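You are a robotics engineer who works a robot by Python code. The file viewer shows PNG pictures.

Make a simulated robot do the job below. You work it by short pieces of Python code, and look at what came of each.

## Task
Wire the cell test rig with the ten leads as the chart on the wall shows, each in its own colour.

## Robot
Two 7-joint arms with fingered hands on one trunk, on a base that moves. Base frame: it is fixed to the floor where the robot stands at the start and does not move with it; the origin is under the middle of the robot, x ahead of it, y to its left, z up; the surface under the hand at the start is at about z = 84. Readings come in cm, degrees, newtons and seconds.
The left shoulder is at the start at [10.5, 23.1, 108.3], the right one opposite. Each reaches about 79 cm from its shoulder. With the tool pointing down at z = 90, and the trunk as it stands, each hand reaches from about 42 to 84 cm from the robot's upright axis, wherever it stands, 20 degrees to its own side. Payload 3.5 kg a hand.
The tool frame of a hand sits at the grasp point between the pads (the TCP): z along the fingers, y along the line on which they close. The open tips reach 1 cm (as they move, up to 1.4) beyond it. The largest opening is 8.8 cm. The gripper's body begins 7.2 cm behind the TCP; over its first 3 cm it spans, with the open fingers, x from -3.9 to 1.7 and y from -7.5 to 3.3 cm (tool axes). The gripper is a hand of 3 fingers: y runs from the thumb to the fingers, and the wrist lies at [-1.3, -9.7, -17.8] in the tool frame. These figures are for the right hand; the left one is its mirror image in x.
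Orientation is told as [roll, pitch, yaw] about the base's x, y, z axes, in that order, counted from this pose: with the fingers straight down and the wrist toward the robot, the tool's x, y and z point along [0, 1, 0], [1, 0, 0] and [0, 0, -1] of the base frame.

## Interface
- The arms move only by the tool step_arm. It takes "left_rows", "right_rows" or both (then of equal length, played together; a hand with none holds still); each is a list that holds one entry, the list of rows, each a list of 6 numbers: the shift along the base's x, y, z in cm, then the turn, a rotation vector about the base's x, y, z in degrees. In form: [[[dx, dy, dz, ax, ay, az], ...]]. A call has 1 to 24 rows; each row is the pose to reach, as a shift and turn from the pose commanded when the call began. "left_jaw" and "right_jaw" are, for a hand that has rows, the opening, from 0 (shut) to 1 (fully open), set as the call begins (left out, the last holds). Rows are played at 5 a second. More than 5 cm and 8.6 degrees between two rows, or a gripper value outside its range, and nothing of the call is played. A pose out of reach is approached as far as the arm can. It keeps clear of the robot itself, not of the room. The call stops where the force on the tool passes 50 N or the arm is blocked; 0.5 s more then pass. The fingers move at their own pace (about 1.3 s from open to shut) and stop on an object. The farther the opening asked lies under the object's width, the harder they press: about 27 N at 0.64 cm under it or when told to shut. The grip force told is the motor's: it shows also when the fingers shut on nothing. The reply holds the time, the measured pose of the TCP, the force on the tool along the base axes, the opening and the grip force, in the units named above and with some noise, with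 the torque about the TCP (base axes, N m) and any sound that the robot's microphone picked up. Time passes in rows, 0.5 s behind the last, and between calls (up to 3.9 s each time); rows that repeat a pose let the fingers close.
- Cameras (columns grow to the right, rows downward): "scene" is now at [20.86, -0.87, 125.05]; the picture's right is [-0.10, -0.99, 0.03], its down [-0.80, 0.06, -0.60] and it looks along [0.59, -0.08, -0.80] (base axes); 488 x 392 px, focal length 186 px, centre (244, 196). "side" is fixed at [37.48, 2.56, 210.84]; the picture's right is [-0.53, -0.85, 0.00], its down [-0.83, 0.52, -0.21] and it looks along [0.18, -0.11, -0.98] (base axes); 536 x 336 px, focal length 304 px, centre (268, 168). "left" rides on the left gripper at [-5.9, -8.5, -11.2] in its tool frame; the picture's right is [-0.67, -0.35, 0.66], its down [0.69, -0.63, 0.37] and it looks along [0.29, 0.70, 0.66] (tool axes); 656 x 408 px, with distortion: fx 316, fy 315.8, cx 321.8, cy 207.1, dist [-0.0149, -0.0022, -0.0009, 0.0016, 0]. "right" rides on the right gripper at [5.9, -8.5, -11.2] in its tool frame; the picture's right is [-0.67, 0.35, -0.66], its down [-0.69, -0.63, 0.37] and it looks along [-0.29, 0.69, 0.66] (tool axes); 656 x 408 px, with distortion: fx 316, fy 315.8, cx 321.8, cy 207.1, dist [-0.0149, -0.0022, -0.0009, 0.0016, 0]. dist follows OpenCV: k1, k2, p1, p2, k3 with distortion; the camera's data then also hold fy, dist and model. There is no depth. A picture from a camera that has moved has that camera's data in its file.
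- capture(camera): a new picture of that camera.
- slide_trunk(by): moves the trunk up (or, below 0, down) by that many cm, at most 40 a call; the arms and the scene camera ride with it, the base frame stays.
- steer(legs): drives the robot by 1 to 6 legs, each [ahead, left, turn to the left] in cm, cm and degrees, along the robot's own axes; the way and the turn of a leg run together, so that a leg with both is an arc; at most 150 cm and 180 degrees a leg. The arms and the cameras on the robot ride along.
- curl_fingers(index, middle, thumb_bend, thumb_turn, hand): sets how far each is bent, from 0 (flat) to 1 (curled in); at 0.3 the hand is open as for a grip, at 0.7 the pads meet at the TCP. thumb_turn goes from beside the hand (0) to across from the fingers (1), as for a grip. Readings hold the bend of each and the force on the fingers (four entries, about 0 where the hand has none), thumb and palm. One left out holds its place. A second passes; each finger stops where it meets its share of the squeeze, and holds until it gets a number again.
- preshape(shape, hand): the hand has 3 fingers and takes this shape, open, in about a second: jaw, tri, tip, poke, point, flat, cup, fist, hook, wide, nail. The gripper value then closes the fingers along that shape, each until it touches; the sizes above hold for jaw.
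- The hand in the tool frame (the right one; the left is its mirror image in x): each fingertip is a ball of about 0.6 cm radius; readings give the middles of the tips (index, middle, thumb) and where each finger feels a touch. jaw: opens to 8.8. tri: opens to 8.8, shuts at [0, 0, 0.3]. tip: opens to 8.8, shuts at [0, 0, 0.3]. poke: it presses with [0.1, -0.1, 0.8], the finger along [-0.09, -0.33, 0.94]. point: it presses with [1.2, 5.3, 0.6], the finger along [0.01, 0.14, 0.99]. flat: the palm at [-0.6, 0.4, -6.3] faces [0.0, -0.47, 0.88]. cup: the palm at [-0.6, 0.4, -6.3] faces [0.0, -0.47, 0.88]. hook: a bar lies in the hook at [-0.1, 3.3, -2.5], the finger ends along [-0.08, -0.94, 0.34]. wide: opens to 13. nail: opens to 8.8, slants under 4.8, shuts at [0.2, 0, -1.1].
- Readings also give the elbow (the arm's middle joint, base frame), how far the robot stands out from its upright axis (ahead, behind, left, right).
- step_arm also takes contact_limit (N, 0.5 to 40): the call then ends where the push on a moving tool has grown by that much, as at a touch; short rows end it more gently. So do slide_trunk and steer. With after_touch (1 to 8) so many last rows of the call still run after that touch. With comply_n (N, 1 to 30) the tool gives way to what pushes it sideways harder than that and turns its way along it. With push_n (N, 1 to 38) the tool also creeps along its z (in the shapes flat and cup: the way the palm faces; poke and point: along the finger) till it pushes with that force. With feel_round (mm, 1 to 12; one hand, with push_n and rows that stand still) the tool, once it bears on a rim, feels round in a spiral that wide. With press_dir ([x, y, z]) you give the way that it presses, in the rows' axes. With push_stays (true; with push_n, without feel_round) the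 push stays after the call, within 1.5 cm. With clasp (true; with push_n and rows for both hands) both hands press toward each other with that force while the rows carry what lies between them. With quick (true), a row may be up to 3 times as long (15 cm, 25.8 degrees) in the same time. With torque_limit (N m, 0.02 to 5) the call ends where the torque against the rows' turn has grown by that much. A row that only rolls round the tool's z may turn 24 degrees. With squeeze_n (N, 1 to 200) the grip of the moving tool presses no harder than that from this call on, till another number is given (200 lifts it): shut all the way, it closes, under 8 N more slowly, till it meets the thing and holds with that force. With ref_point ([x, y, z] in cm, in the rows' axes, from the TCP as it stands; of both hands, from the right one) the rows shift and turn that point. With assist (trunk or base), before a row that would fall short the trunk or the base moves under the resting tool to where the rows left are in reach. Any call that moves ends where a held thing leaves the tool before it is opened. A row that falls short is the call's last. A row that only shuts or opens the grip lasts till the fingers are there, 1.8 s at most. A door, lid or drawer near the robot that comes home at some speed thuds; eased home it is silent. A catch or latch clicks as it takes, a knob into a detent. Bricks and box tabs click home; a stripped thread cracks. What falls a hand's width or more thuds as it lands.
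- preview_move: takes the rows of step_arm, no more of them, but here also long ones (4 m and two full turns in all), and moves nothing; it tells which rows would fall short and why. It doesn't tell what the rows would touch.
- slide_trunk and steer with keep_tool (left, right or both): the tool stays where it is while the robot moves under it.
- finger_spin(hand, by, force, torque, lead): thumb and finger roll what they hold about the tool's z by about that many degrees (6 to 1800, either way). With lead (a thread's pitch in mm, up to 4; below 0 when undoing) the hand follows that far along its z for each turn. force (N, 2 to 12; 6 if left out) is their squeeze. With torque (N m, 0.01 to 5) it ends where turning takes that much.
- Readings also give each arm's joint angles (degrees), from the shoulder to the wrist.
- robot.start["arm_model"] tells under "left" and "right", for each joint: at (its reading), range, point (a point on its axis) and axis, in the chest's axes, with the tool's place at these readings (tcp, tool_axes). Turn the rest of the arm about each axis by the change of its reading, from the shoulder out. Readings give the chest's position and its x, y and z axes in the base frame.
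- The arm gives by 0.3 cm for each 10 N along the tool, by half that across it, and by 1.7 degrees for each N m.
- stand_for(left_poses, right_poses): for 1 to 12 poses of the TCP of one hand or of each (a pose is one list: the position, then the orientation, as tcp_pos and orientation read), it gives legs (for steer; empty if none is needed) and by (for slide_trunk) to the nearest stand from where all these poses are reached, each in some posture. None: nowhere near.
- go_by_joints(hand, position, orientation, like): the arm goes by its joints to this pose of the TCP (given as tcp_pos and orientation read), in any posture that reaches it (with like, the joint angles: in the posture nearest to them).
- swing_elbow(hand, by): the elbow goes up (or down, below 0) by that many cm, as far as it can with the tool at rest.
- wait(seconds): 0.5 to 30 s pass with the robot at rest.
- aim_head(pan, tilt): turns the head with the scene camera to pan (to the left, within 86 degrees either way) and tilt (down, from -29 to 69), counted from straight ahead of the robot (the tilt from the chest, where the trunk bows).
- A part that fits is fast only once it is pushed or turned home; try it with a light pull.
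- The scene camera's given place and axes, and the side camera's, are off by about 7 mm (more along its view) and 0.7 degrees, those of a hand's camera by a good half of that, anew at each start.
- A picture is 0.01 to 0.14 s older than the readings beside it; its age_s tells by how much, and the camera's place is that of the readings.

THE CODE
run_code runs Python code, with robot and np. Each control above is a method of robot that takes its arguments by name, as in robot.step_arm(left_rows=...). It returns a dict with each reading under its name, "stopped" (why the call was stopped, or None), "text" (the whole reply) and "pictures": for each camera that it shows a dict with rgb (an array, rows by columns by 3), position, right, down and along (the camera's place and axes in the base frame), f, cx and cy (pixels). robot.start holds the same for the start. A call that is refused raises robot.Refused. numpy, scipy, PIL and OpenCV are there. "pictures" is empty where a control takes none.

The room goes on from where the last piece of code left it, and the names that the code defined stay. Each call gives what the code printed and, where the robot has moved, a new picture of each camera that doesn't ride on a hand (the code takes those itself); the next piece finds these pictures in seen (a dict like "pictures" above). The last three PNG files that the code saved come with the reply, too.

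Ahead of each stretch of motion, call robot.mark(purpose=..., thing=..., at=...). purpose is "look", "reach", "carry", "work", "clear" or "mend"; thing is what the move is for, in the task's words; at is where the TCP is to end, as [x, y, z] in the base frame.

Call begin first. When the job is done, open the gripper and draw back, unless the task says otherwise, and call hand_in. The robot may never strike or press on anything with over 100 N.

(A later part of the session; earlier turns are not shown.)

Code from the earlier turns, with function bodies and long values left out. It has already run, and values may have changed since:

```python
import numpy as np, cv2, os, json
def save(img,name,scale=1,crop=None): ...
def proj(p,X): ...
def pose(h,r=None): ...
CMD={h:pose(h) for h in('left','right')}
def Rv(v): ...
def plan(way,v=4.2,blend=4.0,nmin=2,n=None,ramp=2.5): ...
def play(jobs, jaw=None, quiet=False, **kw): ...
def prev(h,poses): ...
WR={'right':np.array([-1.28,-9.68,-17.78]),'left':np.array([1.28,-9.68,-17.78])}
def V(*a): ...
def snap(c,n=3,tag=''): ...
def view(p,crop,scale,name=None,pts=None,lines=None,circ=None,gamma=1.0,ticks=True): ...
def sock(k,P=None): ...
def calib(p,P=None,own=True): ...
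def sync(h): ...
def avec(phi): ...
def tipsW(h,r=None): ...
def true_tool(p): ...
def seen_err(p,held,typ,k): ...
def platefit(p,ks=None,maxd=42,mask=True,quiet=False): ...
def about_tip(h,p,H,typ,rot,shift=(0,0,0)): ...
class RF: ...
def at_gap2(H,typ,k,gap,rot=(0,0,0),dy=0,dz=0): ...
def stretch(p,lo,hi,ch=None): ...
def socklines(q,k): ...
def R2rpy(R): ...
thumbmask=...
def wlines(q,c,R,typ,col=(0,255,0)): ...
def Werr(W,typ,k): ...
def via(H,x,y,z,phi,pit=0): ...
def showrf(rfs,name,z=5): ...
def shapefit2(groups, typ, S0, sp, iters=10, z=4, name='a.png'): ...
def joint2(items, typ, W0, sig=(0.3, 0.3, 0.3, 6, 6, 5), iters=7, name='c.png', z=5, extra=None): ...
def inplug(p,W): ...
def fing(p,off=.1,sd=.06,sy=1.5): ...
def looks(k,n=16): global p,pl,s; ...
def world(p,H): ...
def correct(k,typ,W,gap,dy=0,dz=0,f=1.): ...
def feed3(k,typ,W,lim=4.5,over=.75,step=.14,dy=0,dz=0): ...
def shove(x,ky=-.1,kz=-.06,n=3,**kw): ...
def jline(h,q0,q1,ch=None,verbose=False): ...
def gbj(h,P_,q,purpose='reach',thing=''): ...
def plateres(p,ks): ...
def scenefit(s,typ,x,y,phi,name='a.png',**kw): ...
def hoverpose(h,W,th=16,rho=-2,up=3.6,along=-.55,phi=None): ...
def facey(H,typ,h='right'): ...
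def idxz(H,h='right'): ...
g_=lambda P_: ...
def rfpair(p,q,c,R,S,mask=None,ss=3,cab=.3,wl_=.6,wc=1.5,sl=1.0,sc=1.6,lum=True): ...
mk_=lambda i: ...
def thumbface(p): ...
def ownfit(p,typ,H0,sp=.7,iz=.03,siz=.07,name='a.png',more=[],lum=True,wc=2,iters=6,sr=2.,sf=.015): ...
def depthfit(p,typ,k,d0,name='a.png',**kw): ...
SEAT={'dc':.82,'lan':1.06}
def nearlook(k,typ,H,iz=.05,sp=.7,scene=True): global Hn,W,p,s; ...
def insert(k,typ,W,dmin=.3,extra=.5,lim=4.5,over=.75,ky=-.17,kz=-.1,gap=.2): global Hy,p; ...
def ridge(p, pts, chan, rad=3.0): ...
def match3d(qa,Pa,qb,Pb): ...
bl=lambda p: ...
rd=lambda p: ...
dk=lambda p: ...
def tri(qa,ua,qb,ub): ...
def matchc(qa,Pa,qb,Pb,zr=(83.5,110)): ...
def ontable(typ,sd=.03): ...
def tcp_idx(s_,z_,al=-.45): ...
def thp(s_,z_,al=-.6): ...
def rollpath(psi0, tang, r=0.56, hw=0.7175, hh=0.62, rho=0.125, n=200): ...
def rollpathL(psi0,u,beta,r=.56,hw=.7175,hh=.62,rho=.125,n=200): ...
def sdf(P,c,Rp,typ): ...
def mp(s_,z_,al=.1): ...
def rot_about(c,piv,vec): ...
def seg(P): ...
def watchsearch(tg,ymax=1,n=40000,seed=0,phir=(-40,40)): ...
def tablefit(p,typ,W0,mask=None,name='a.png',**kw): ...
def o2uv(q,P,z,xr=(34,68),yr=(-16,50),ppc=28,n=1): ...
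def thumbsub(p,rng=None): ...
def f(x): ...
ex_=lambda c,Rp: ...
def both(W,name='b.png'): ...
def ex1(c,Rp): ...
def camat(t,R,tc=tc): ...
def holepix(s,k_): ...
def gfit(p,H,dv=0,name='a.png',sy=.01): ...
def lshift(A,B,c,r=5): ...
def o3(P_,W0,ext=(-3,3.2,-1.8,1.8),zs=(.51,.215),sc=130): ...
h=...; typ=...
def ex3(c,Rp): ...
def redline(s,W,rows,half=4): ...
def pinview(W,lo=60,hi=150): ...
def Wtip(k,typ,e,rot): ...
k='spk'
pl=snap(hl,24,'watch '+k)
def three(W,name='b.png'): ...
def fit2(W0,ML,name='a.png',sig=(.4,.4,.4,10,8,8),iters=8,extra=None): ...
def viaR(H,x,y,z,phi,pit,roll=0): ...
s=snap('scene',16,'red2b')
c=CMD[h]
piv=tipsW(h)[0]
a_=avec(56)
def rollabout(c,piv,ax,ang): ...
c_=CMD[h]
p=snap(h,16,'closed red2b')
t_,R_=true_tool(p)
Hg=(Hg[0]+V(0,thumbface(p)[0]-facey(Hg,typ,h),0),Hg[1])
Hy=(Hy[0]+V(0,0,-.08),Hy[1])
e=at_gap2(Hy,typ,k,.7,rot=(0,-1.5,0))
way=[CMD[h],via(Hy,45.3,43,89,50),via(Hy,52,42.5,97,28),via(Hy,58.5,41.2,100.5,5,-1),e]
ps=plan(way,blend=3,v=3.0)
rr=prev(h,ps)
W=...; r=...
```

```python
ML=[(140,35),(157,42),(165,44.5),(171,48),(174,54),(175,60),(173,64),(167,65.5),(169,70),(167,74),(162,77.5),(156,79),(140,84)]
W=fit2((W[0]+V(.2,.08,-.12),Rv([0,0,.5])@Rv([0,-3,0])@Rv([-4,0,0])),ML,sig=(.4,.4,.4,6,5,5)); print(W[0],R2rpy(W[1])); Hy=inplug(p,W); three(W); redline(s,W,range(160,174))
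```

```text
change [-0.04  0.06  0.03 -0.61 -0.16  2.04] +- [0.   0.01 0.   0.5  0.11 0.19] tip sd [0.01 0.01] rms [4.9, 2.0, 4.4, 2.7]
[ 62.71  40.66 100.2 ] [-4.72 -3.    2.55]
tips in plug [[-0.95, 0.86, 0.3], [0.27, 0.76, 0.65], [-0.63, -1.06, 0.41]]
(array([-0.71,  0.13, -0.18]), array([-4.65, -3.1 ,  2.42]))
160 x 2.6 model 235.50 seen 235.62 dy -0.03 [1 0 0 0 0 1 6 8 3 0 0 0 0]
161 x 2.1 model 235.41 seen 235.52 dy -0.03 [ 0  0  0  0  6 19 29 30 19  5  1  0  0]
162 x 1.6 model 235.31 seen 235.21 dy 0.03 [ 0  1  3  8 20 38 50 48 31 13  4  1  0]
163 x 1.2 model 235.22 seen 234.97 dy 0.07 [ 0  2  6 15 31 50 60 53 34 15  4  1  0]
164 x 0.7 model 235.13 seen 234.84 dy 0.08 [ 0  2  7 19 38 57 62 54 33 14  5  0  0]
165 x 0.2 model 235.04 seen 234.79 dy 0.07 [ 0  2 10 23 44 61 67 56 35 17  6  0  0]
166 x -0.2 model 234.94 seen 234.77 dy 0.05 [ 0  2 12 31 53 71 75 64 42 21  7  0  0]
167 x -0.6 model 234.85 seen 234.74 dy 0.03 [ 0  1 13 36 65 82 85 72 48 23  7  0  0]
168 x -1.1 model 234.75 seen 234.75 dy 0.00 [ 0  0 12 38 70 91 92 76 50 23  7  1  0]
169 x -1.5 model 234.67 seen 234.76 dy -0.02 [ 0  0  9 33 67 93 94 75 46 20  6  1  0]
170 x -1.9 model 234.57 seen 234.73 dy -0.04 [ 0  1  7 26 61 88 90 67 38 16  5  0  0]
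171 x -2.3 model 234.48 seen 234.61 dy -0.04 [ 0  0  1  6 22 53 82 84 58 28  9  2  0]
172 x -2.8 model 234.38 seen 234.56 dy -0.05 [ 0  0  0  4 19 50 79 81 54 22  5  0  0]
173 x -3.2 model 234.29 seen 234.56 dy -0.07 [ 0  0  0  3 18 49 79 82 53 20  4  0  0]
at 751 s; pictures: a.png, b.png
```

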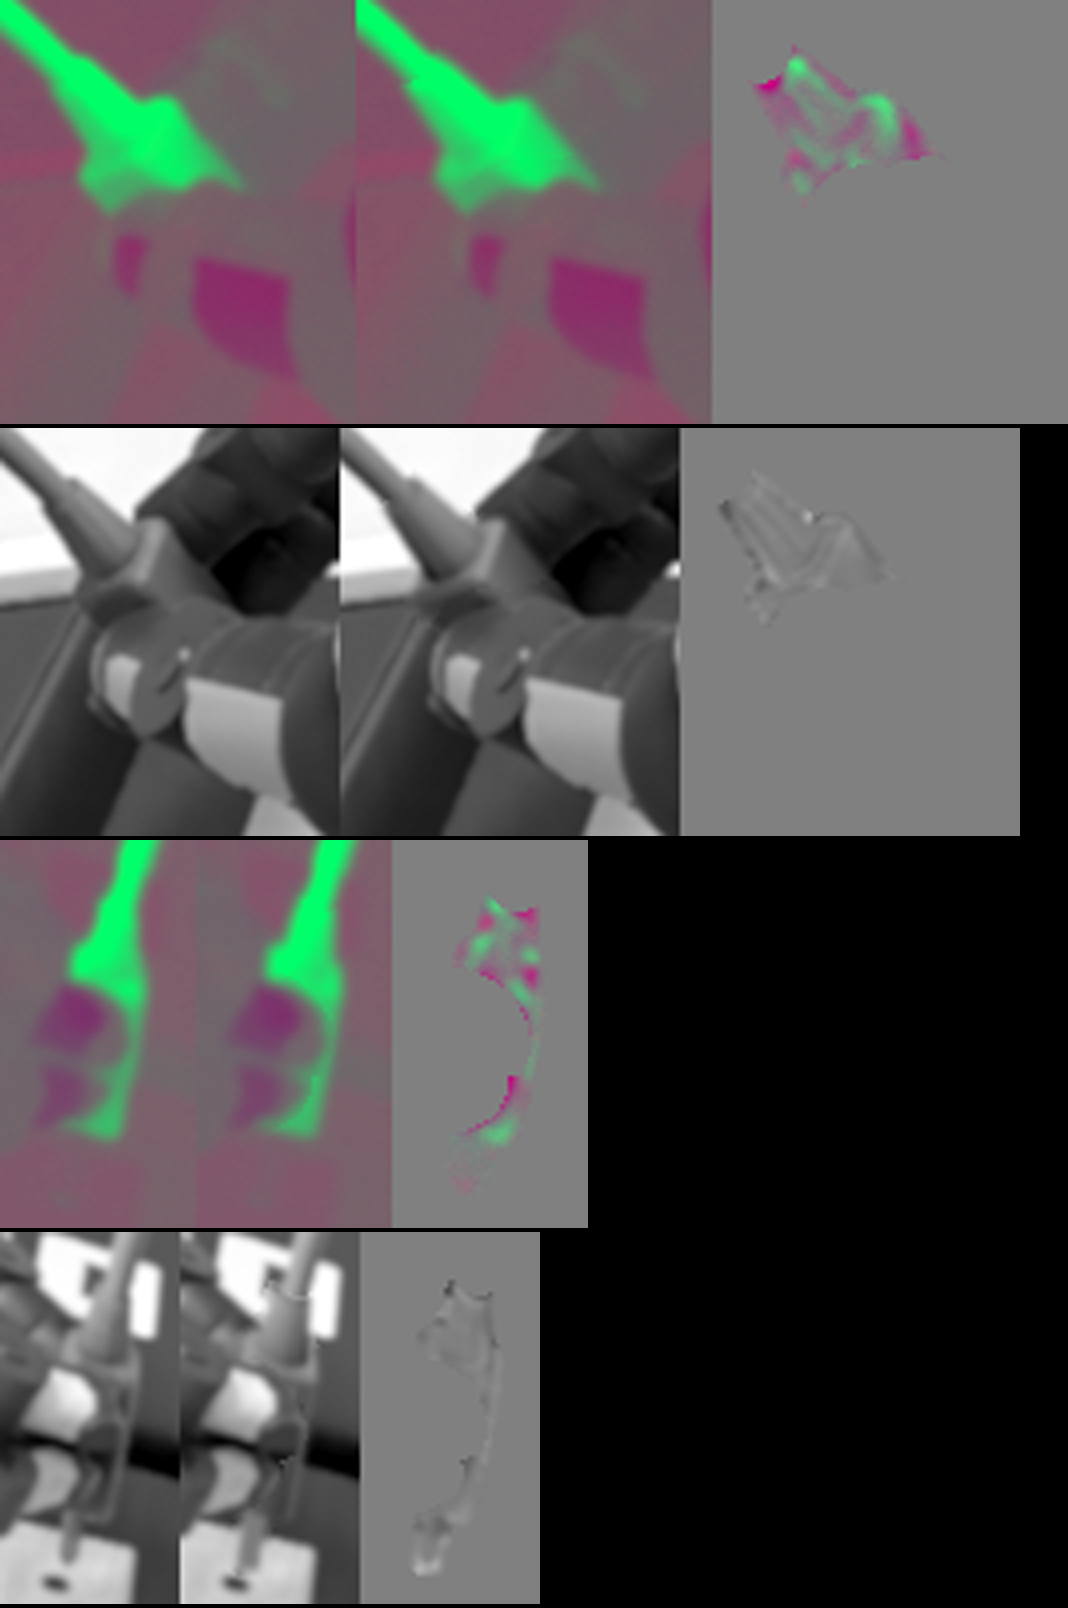

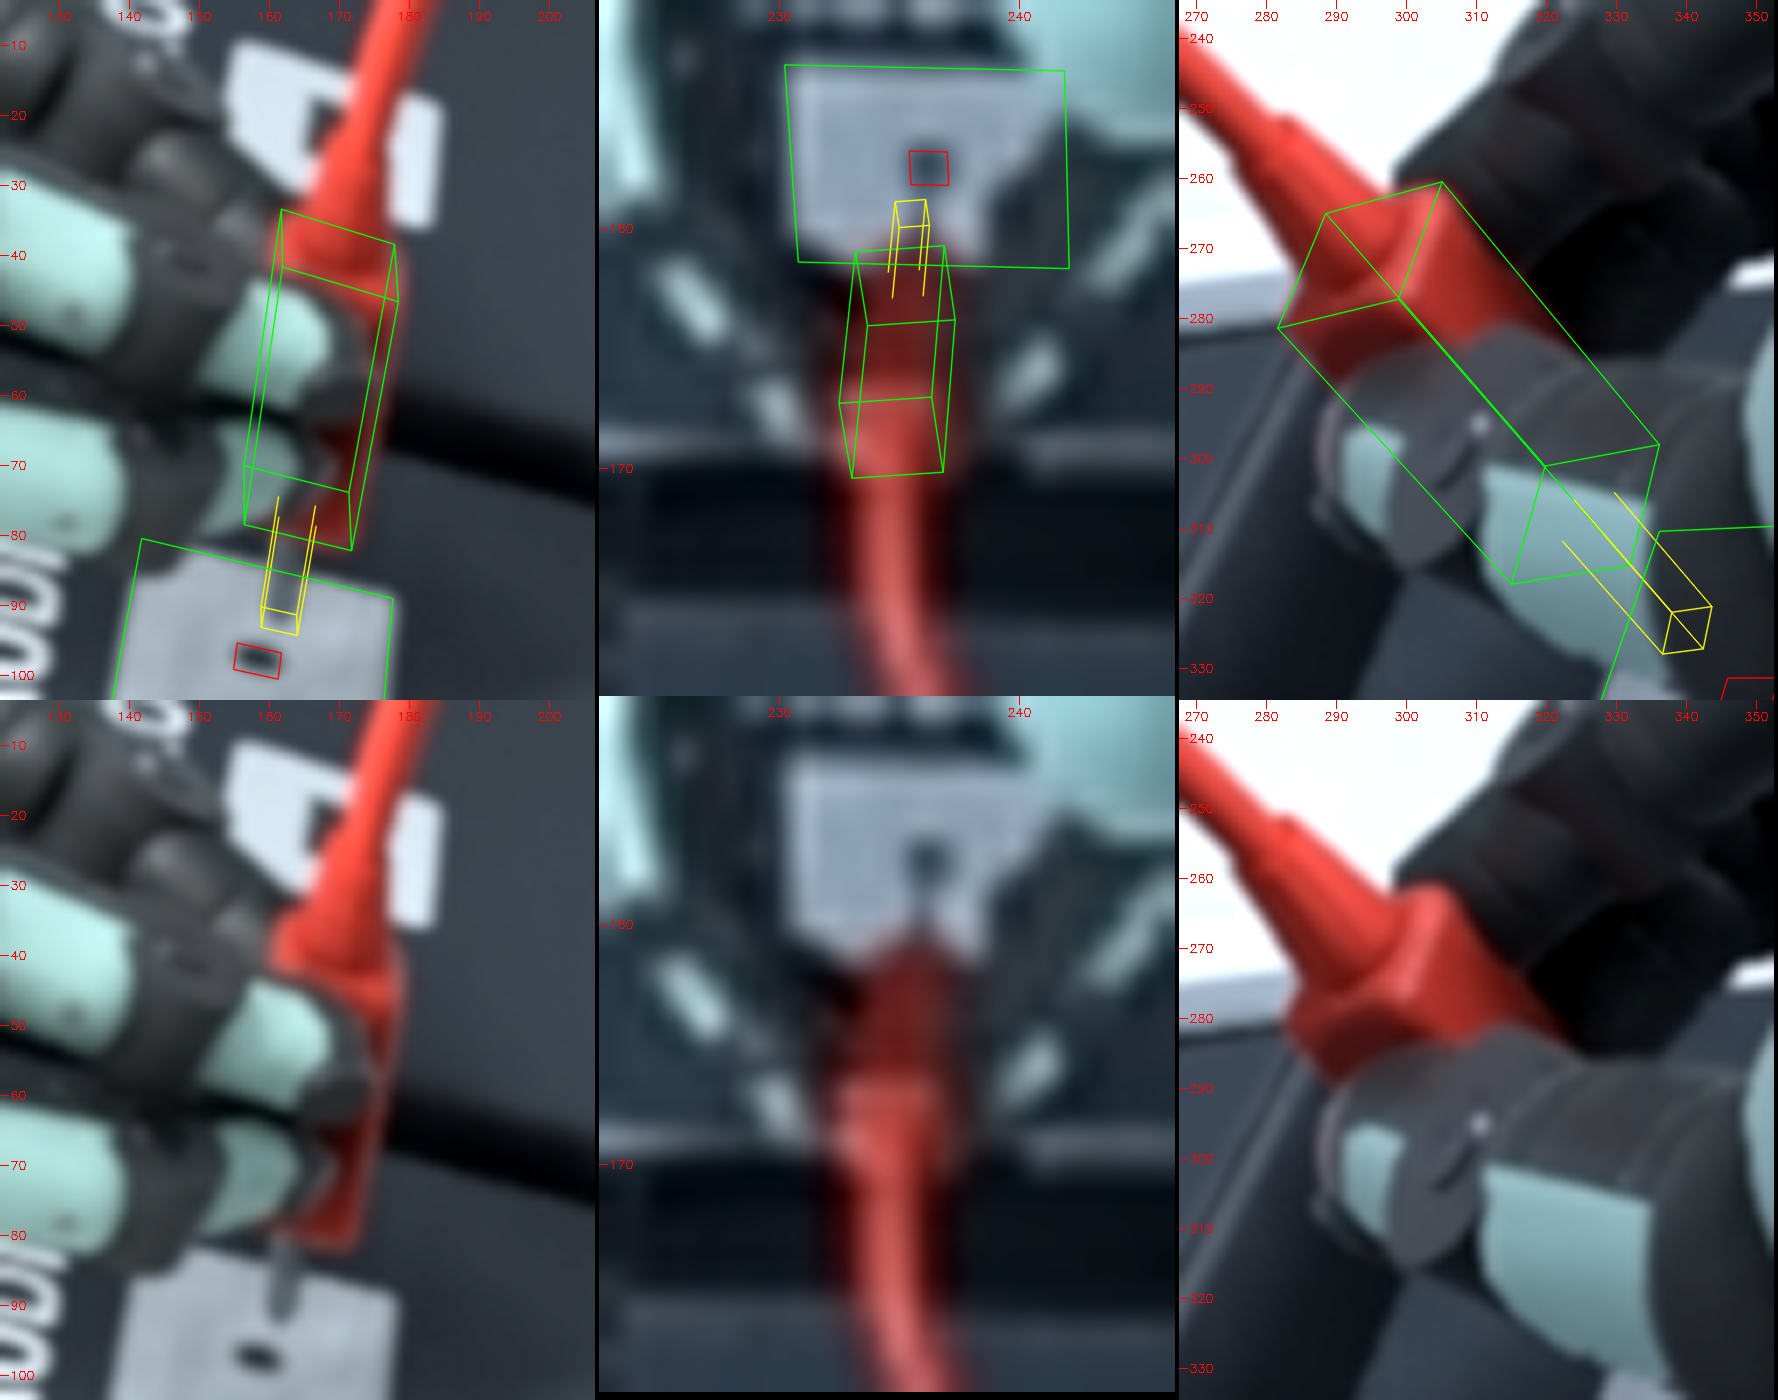

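```python
W=Wtip(k,typ,(-.72,.05,-.18),(-4.5,-3.1,1.3)); Hy=inplug(p,W); e_,w_=Werr(W,typ,k)
a=about_tip(h,p,Hy,typ,V(0,.7,-2.2),V(-.32,0,0)-e_)
robot.mark(purpose='carry',thing='red plug lined up with SPEAKER AUDIO',at=[round(float(x),1) for x in a[0]])
r=play({h:plan([CMD[h],a],nmin=3,v=1.,ramp=1.5)},quiet=True); looks(k,20); W=world(p,Hy); print(Werr(W,typ,k),(pose(h)[0]+pose(h)[1]@WR[h]))
def pinview(W,lo=60,hi=190):
    ql=calib(pl); u=proj(ql,sock(k))[0].round().astype(int); cr=(u[0]-14,u[1]-20,u[0]+18,u[1]+10); qs=calib(s); u=proj(qs,sock(k))[0].round().astype(int); cs=(u[0]-8,u[1]-5,u[0]+8,u[1]+10)
    save(np.vstack([np.hstack([view(stretch(pl,lo-30,hi),cr,24,lines=wlines(ql,*W,typ)+socklines(ql,k)),view(stretch(pl,lo-30,hi),cr,24)]),np.hstack([view(stretch(s,20,hi-10),cs,48,lines=wlines(qs,*W,typ)+socklines(qs,k)),view(stretch(s,20,hi-10),cs,48)])]),'a.png')
pinview(W); holepix(s,k)
```

```text
tips in plug [[-0.96, 0.86, 0.3], [0.27, 0.79, 0.66], [-0.59, -1.05, 0.41]]
(array([-0.37,  0.05, -0.03]), array([-4.73, -2.59, -0.62])) [ 59.19  30.14 117.86]
spk [236.35 157.53] rows from 155 cols from 230
[[ 50 109 104 103 103 104 107 109 111 114 109  59  57]
 [ 47 107 101  99 103 102 100 104 106 108  81  49  43]
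 [ 43  99  99 101 101  89  59  73 103  73  51  48  48]
 [ 43  96  98 101 100  96  58  71  93  57  48  49  47]
 [ 35  65  92  99 102  88  66  89  93  55  48  49  46]
 [ 23  23  45  77  66  53  47  55  75  52  47  49  54]
 [ 25  17   8  33  45  44  44  39  49  52  52  50  55]
 [ 29  21  14  15  39  46  49  42  42  53  50  44  45]
 [ 36  24  26  32  43  46  51  41  39  46  53  59  48]
 [ 48  33  25  29  41  42  41  37  35  48  91 105  53]
 [ 63  42  34  47  53  55  49  39  38  63 122  81  37]
 [114  65  52  96  94  93  84  48  41  61  90  48  32]
 [ 78  62  53  89  91  80  63  48  47  55  46  32  33]
 [ 50  47  53  82  90  73  54  48  47  48  47  55  43]]
at 752 s; pictures: scene, side, a.png
```

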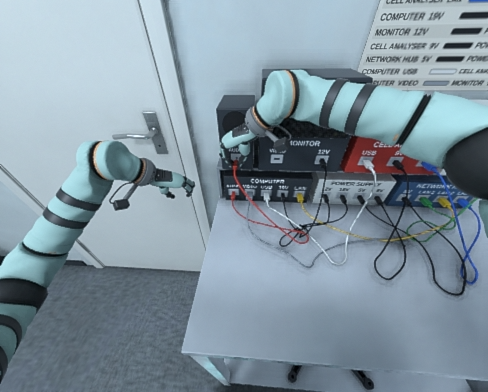

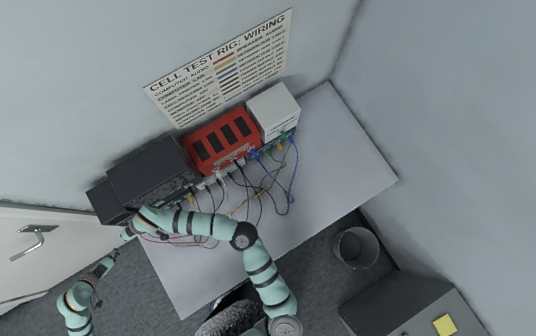

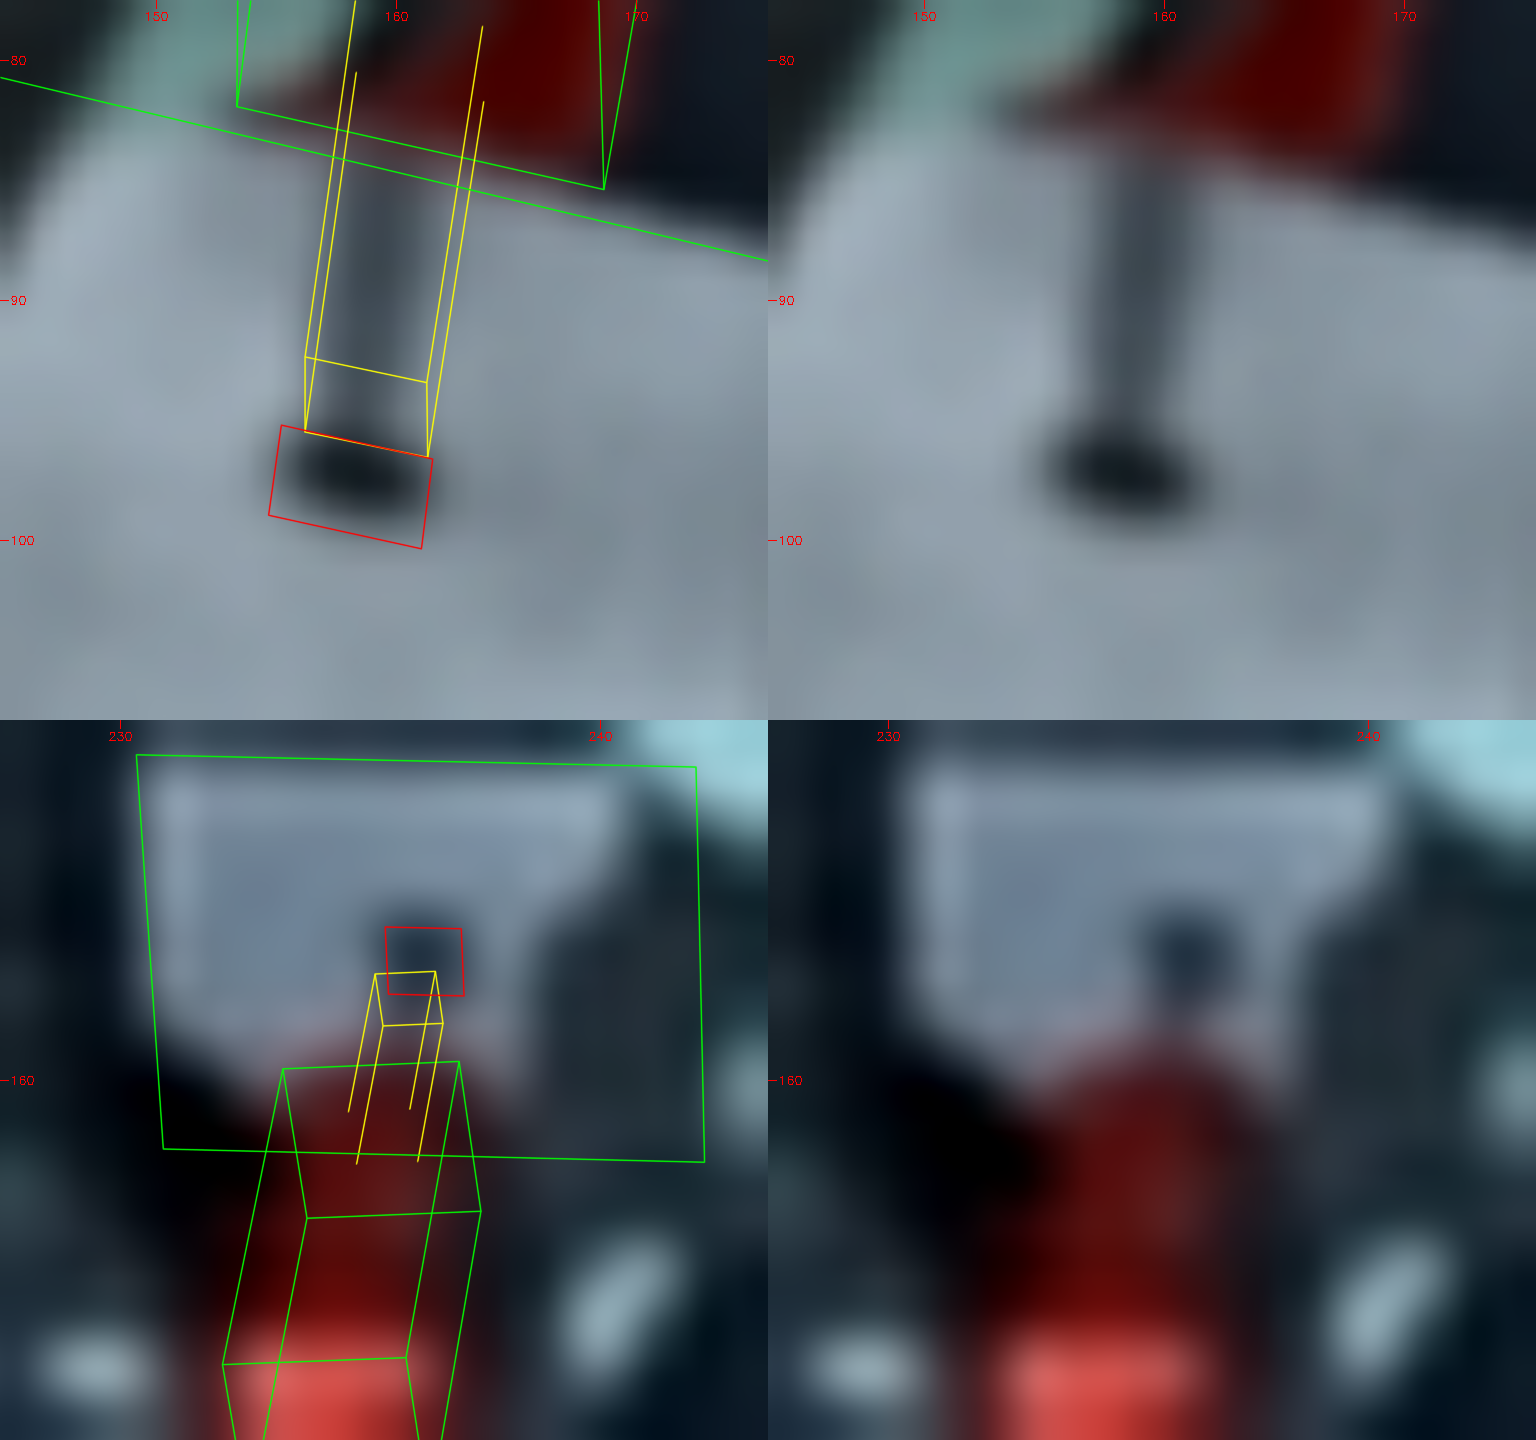

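```python
W=(W[0]+V(0,-.04,.005),W[1]); Hy=inplug(p,W)
r=feed3(k,typ,W,lim=4.5,over=.95); p=snap(h,12,'fed '+k); platefit(p,quiet=True); e1=seen_err(p,Hy,typ,k); print('seen',e1,np.round(thumbface(p),2))
if e1[0][0]>.38:
    r=shove(SEAT[typ]-e1[0][0]+.65,ky=-.17,kz=-.08,n=4); print('wrist',pose(h)[0]+pose(h)[1]@WR[h])
looks(k,12); print('seen',seen_err(p,Hy,typ,k)); three(Wtip(k,typ,(1.35,0,0),(0,0,0)))
```

```text
tips in plug [[-0.94, 0.76, 0.24], [0.27, 0.83, 0.65], [-0.59, -1.01, 0.41]]
right tcp [63.45, 40.88, 100.95] [-14.2, -3.1, 90.0] F [-0.6, 0.6, -0.4] M [0.0, 0.03, 0.04] w 0.44 g 16.1 ff [11.9, 4.6, 0.0, 0.0, 16.2, 0.0]
   q [117.7, 34.5, -84.4, 61.1, -70.7, 62.3, 114.3] elbow [39.66, 9.67, 116.3] tips [[0.42, 0.68, 0.38], [-1.02, 0.8, 0.31], [-0.16, -1.07, 0.17]]
   stopped: stopped in row 9 (right hand): the force on the tool changed by as much as was asked; the commanded pose now lies on the row's line, as far along as the tool got | clock: 754.7 | right joints allow a turn about the tool's z of: [30.0, -30.0] | stopped in row 9 (right hand): the force on the tool changed by as much as was asked; the commanded pose now lies on the row's line, as far along as the tool got
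depth 0.75 moved [1.12 0.13 0.09] F [-0.6, 0.6, -0.4] []
seen (array([0.64, 0.03, 0.02]), array([-4.77, -2.55, -0.52])) [-0.58 -0.11  0.87]
right tcp [64.16, 40.73, 101.03] [-14.0, -3.3, 89.9] F [-11.5, 3.0, 4.5] M [0.02, 0.01, 0.02] w 0.35 g 27.0 ff [17.7, 10.6, 0.0, 0.1, 25.7, 0.1]
   q [117.3, 32.5, -84.1, 55.8, -69.9, 64.8, 110.5] elbow [39.53, 10.29, 115.79] tips [[0.75, 0.7, 0.43], [-0.76, 0.81, 0.27], [0.17, -1.01, 0.24]]
   stopped: None | clock: 756.2 | right joints allow a turn about the tool's z of: [30.0, -20.0]
moved [ 0.71 -0.15  0.08] F [-11.5, 3.0, 4.5] []
wrist [ 61.08  30.06 118.01]
seen (array([ 1.44, -0.11,  0.08]), array([-4.59, -2.44, -0.6 ]))
(array([1.35, 0.  , 0.  ]), array([0., 0., 0.]))
at 756 s; pictures: scene, side, b.png
```

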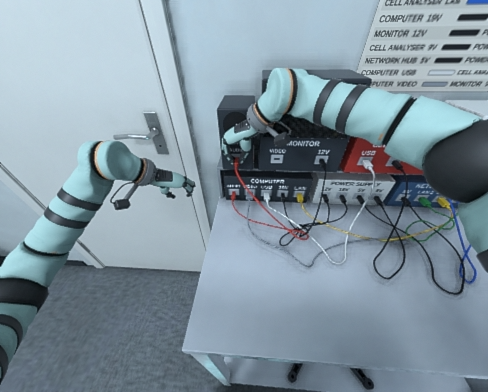

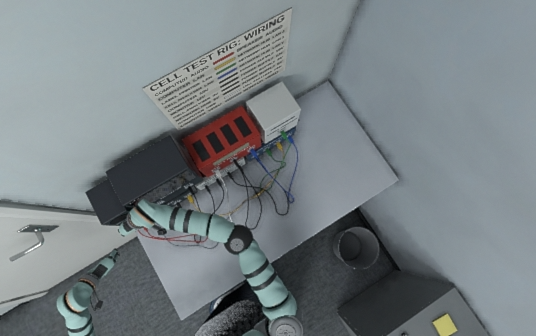

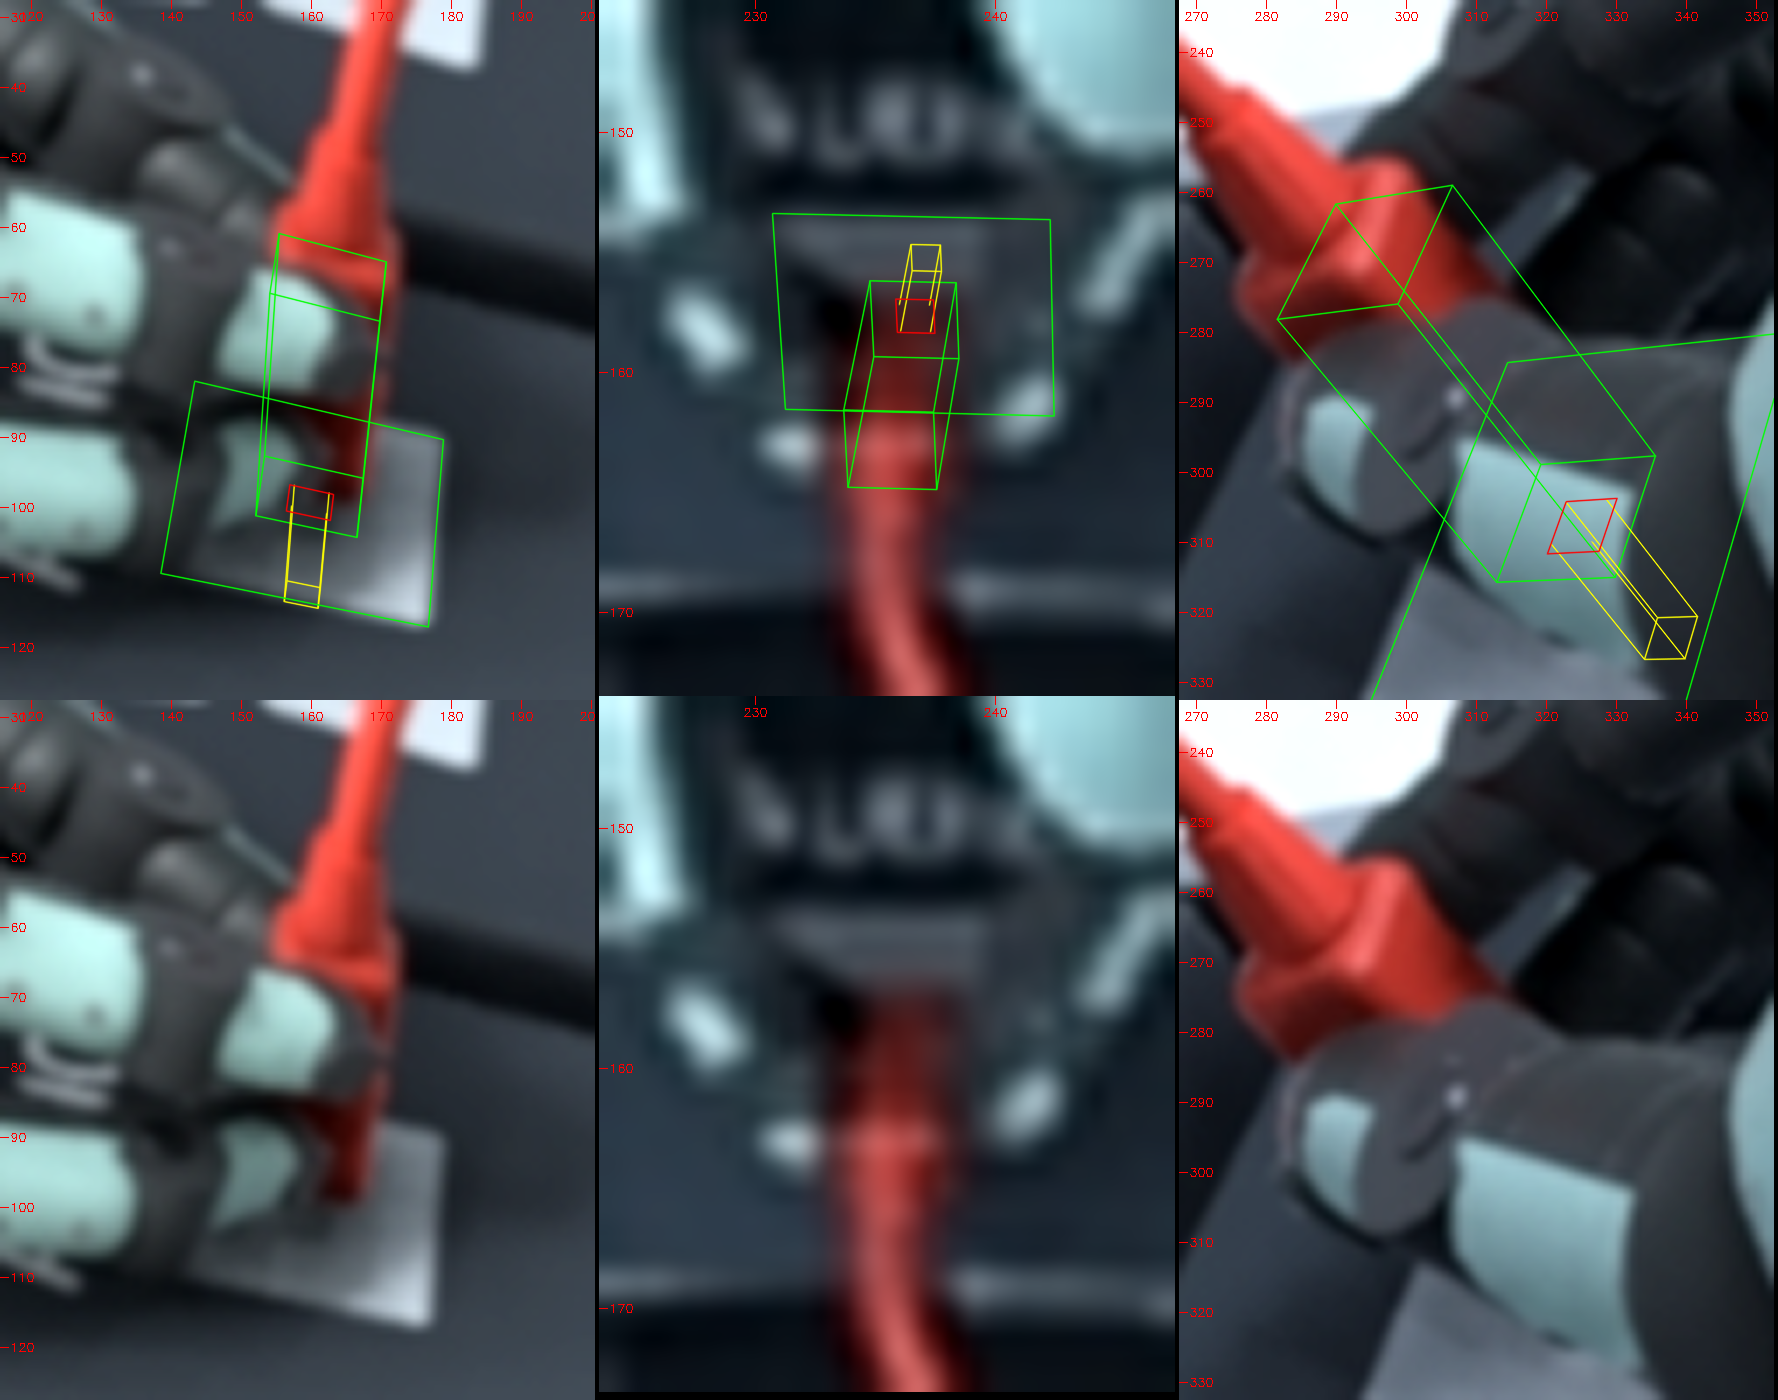

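```python
ML=[(135,58),(152,64),(160,66),(167,70),(170,76),(170,82),(167,85),(161,86),(163,92),(161,99),(154,103),(140,108)]
Wx=fit2(Wtip(k,typ,(.98,0,0),(-3,-3,-1)),ML,sig=(.4,.4,.4,6,5,5)); e_,w_=Werr(Wx,typ,k); print(e_,w_,'at the mouth',e_-Wx[1][:,0]*e_[0]); Hx=inplug(p,Wx); three(Wx); print(CMD[h][0],pose(h)[0],true_tool(p)[0])
```

```text
change [-0.05 -0.17  0.12 -2.31  2.04  2.88] +- [0.   0.01 0.   0.54 0.15 0.22] tip sd [0.02 0.01] rms [5.6, 1.8, 4.9, 1.7]
[ 0.92 -0.03  0.01] [-5.36 -0.87  1.76] at the mouth [ 0.   -0.06  0.  ]
tips in plug [[-0.89, 0.87, 0.12], [0.55, 0.85, 0.63], [-0.43, -0.89, 0.19]]
(array([ 0.92, -0.03,  0.01]), array([-5.36, -0.87,  1.76]))
[ 64.76  40.66 100.85] [ 64.16  40.73 101.03] [ 64.04  40.66 101.09]
at 756 s; pictures: a.png, b.png
```

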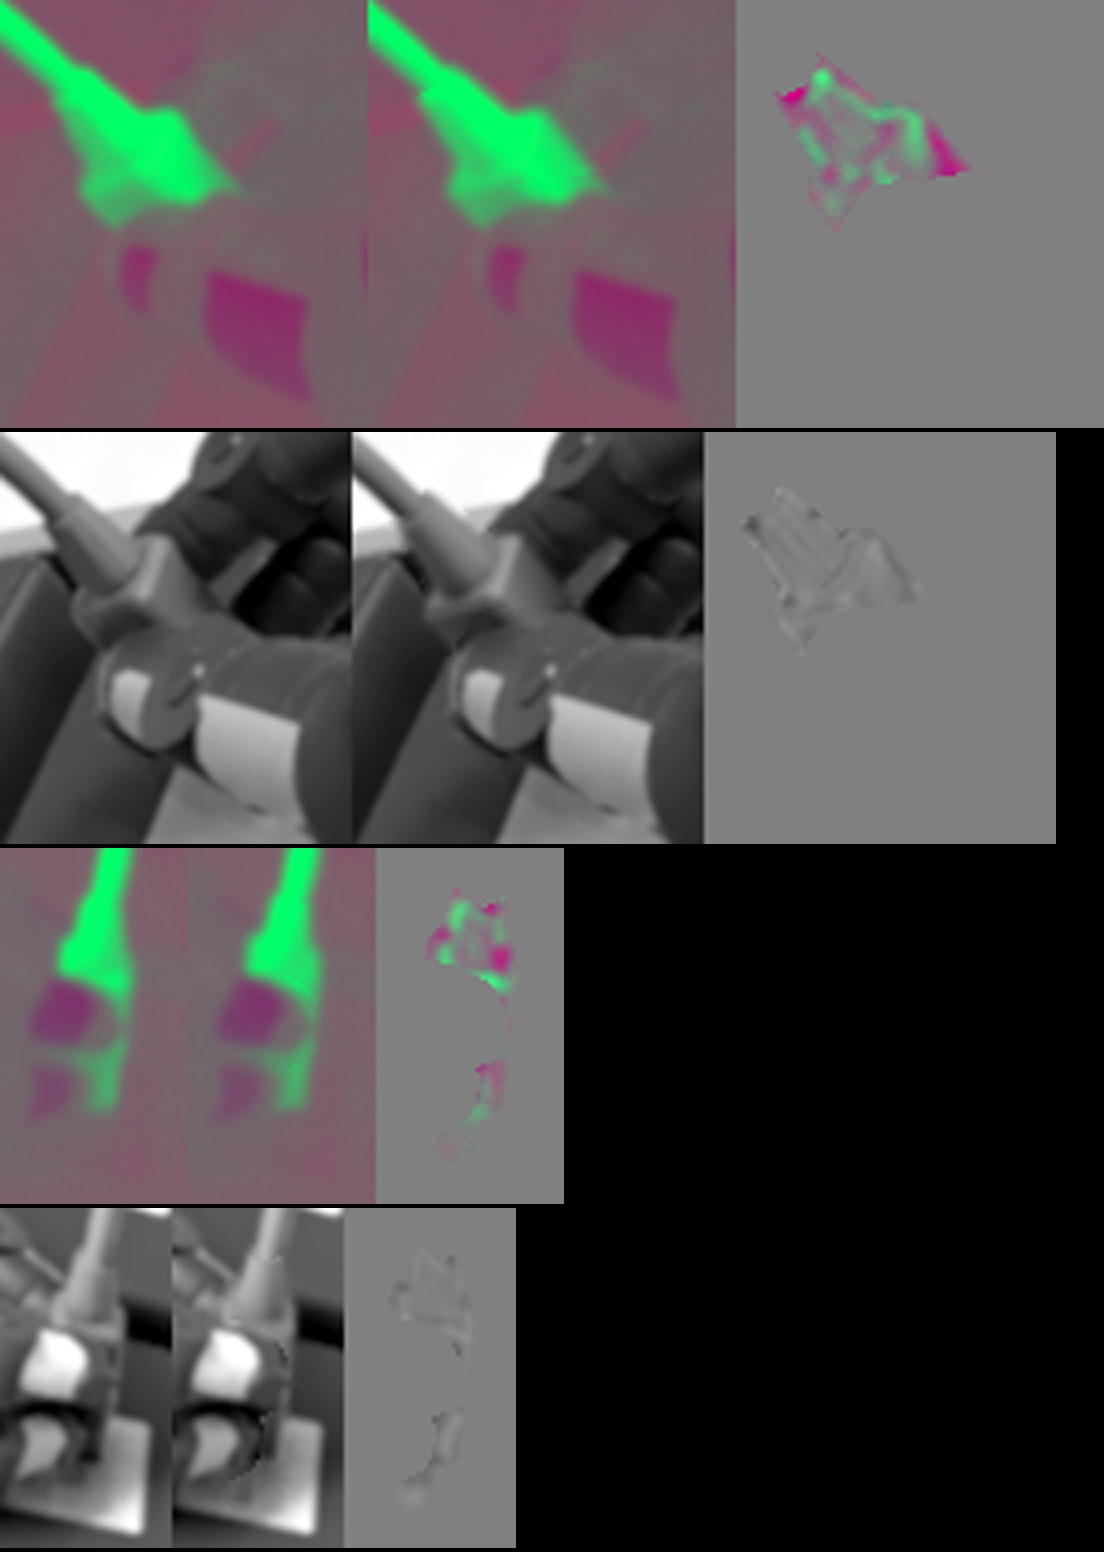

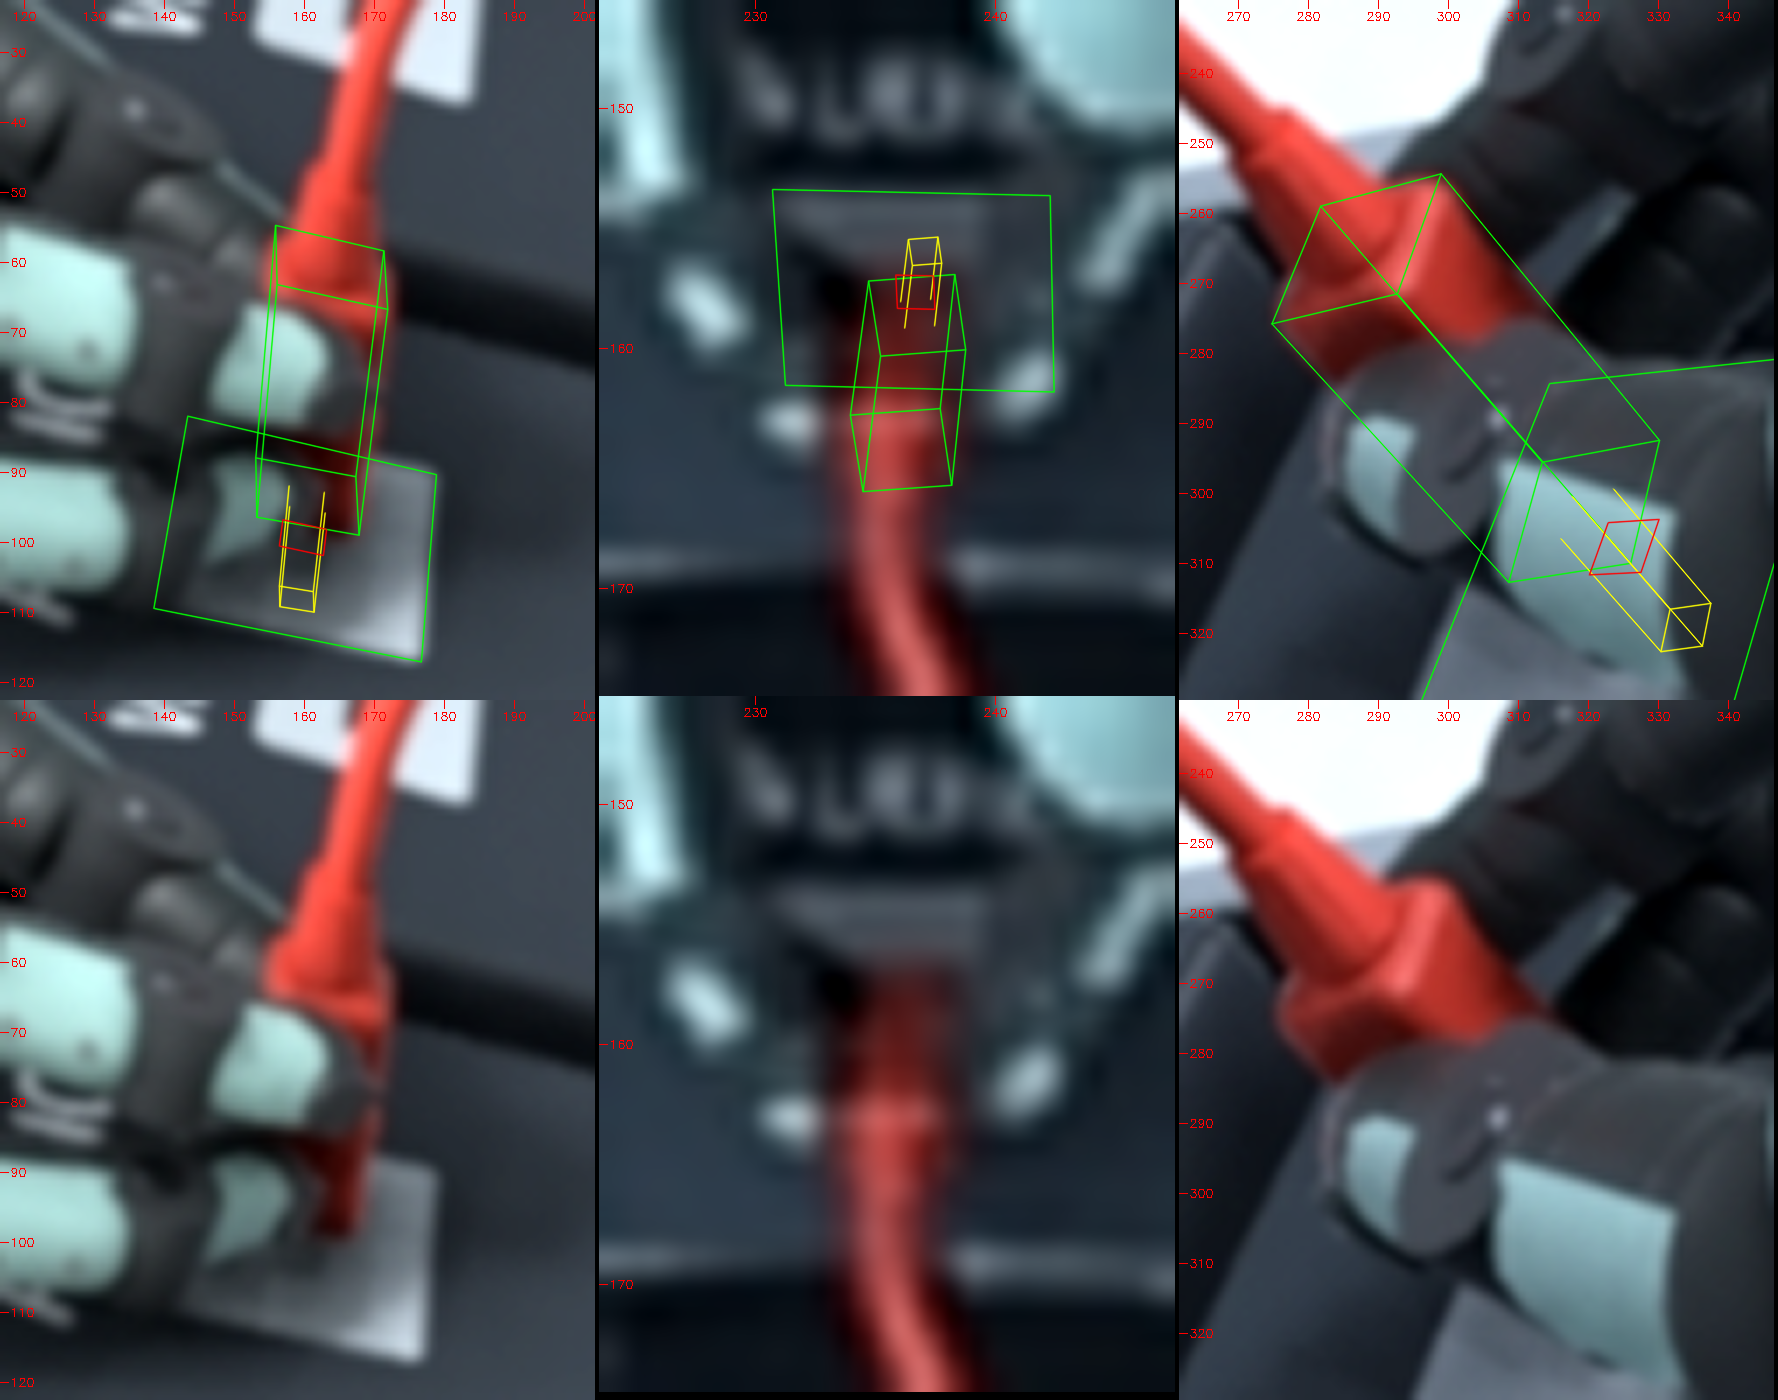

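```python
c=CMD[h]; p0=pose(h)[0]
robot.mark(purpose='work',thing='press the red plug home in SPEAKER AUDIO',at=[64.5,40.8,101.1])
ps=[(c[0]+V(x,y,z),Rv([0,t,0])@c[1]) for x,y,z,t in((.08,.08,.12,-.5),(.25,.1,.14,-1),(.45,.08,.13,-1.2))]
r=play({h:ps},jaw={h:0}); print('moved',pose(h)[0]-p0,'wrist',pose(h)[0]+pose(h)[1]@WR[h])
looks(k,12); print('seen',seen_err(p,Hx,typ,k)); three(Wtip(k,typ,(1.3,0,0),(-4,0,0)))
```

```text
right tcp [64.52, 40.89, 101.18] [-14.9, -3.3, 90.3] F [-13.3, 1.7, 1.2] M [0.05, 0.0, -0.01] w 0.35 g 26.8 ff [17.5, 8.5, 0.0, 0.1, 25.0, 0.0]
   q [117.3, 32.1, -83.9, 55.0, -70.0, 64.5, 109.4] elbow [39.79, 10.79, 116.08] tips [[0.75, 0.7, 0.43], [-0.76, 0.81, 0.27], [0.35, -1.02, 0.16]]
   stopped: None | clock: 757.1 | right joints allow a turn about the tool's z of: [30.0, -20.0] | heard: snap
moved [0.36 0.16 0.15] wrist [ 61.24  30.2  118.11]
seen (array([1.36, 0.07, 0.19]), array([-5.41, -1.8 ,  2.05]))
(array([1.3, 0. , 0. ]), array([-4.,  0.,  0.]))
at 757 s; pictures: scene, side, b.png
```

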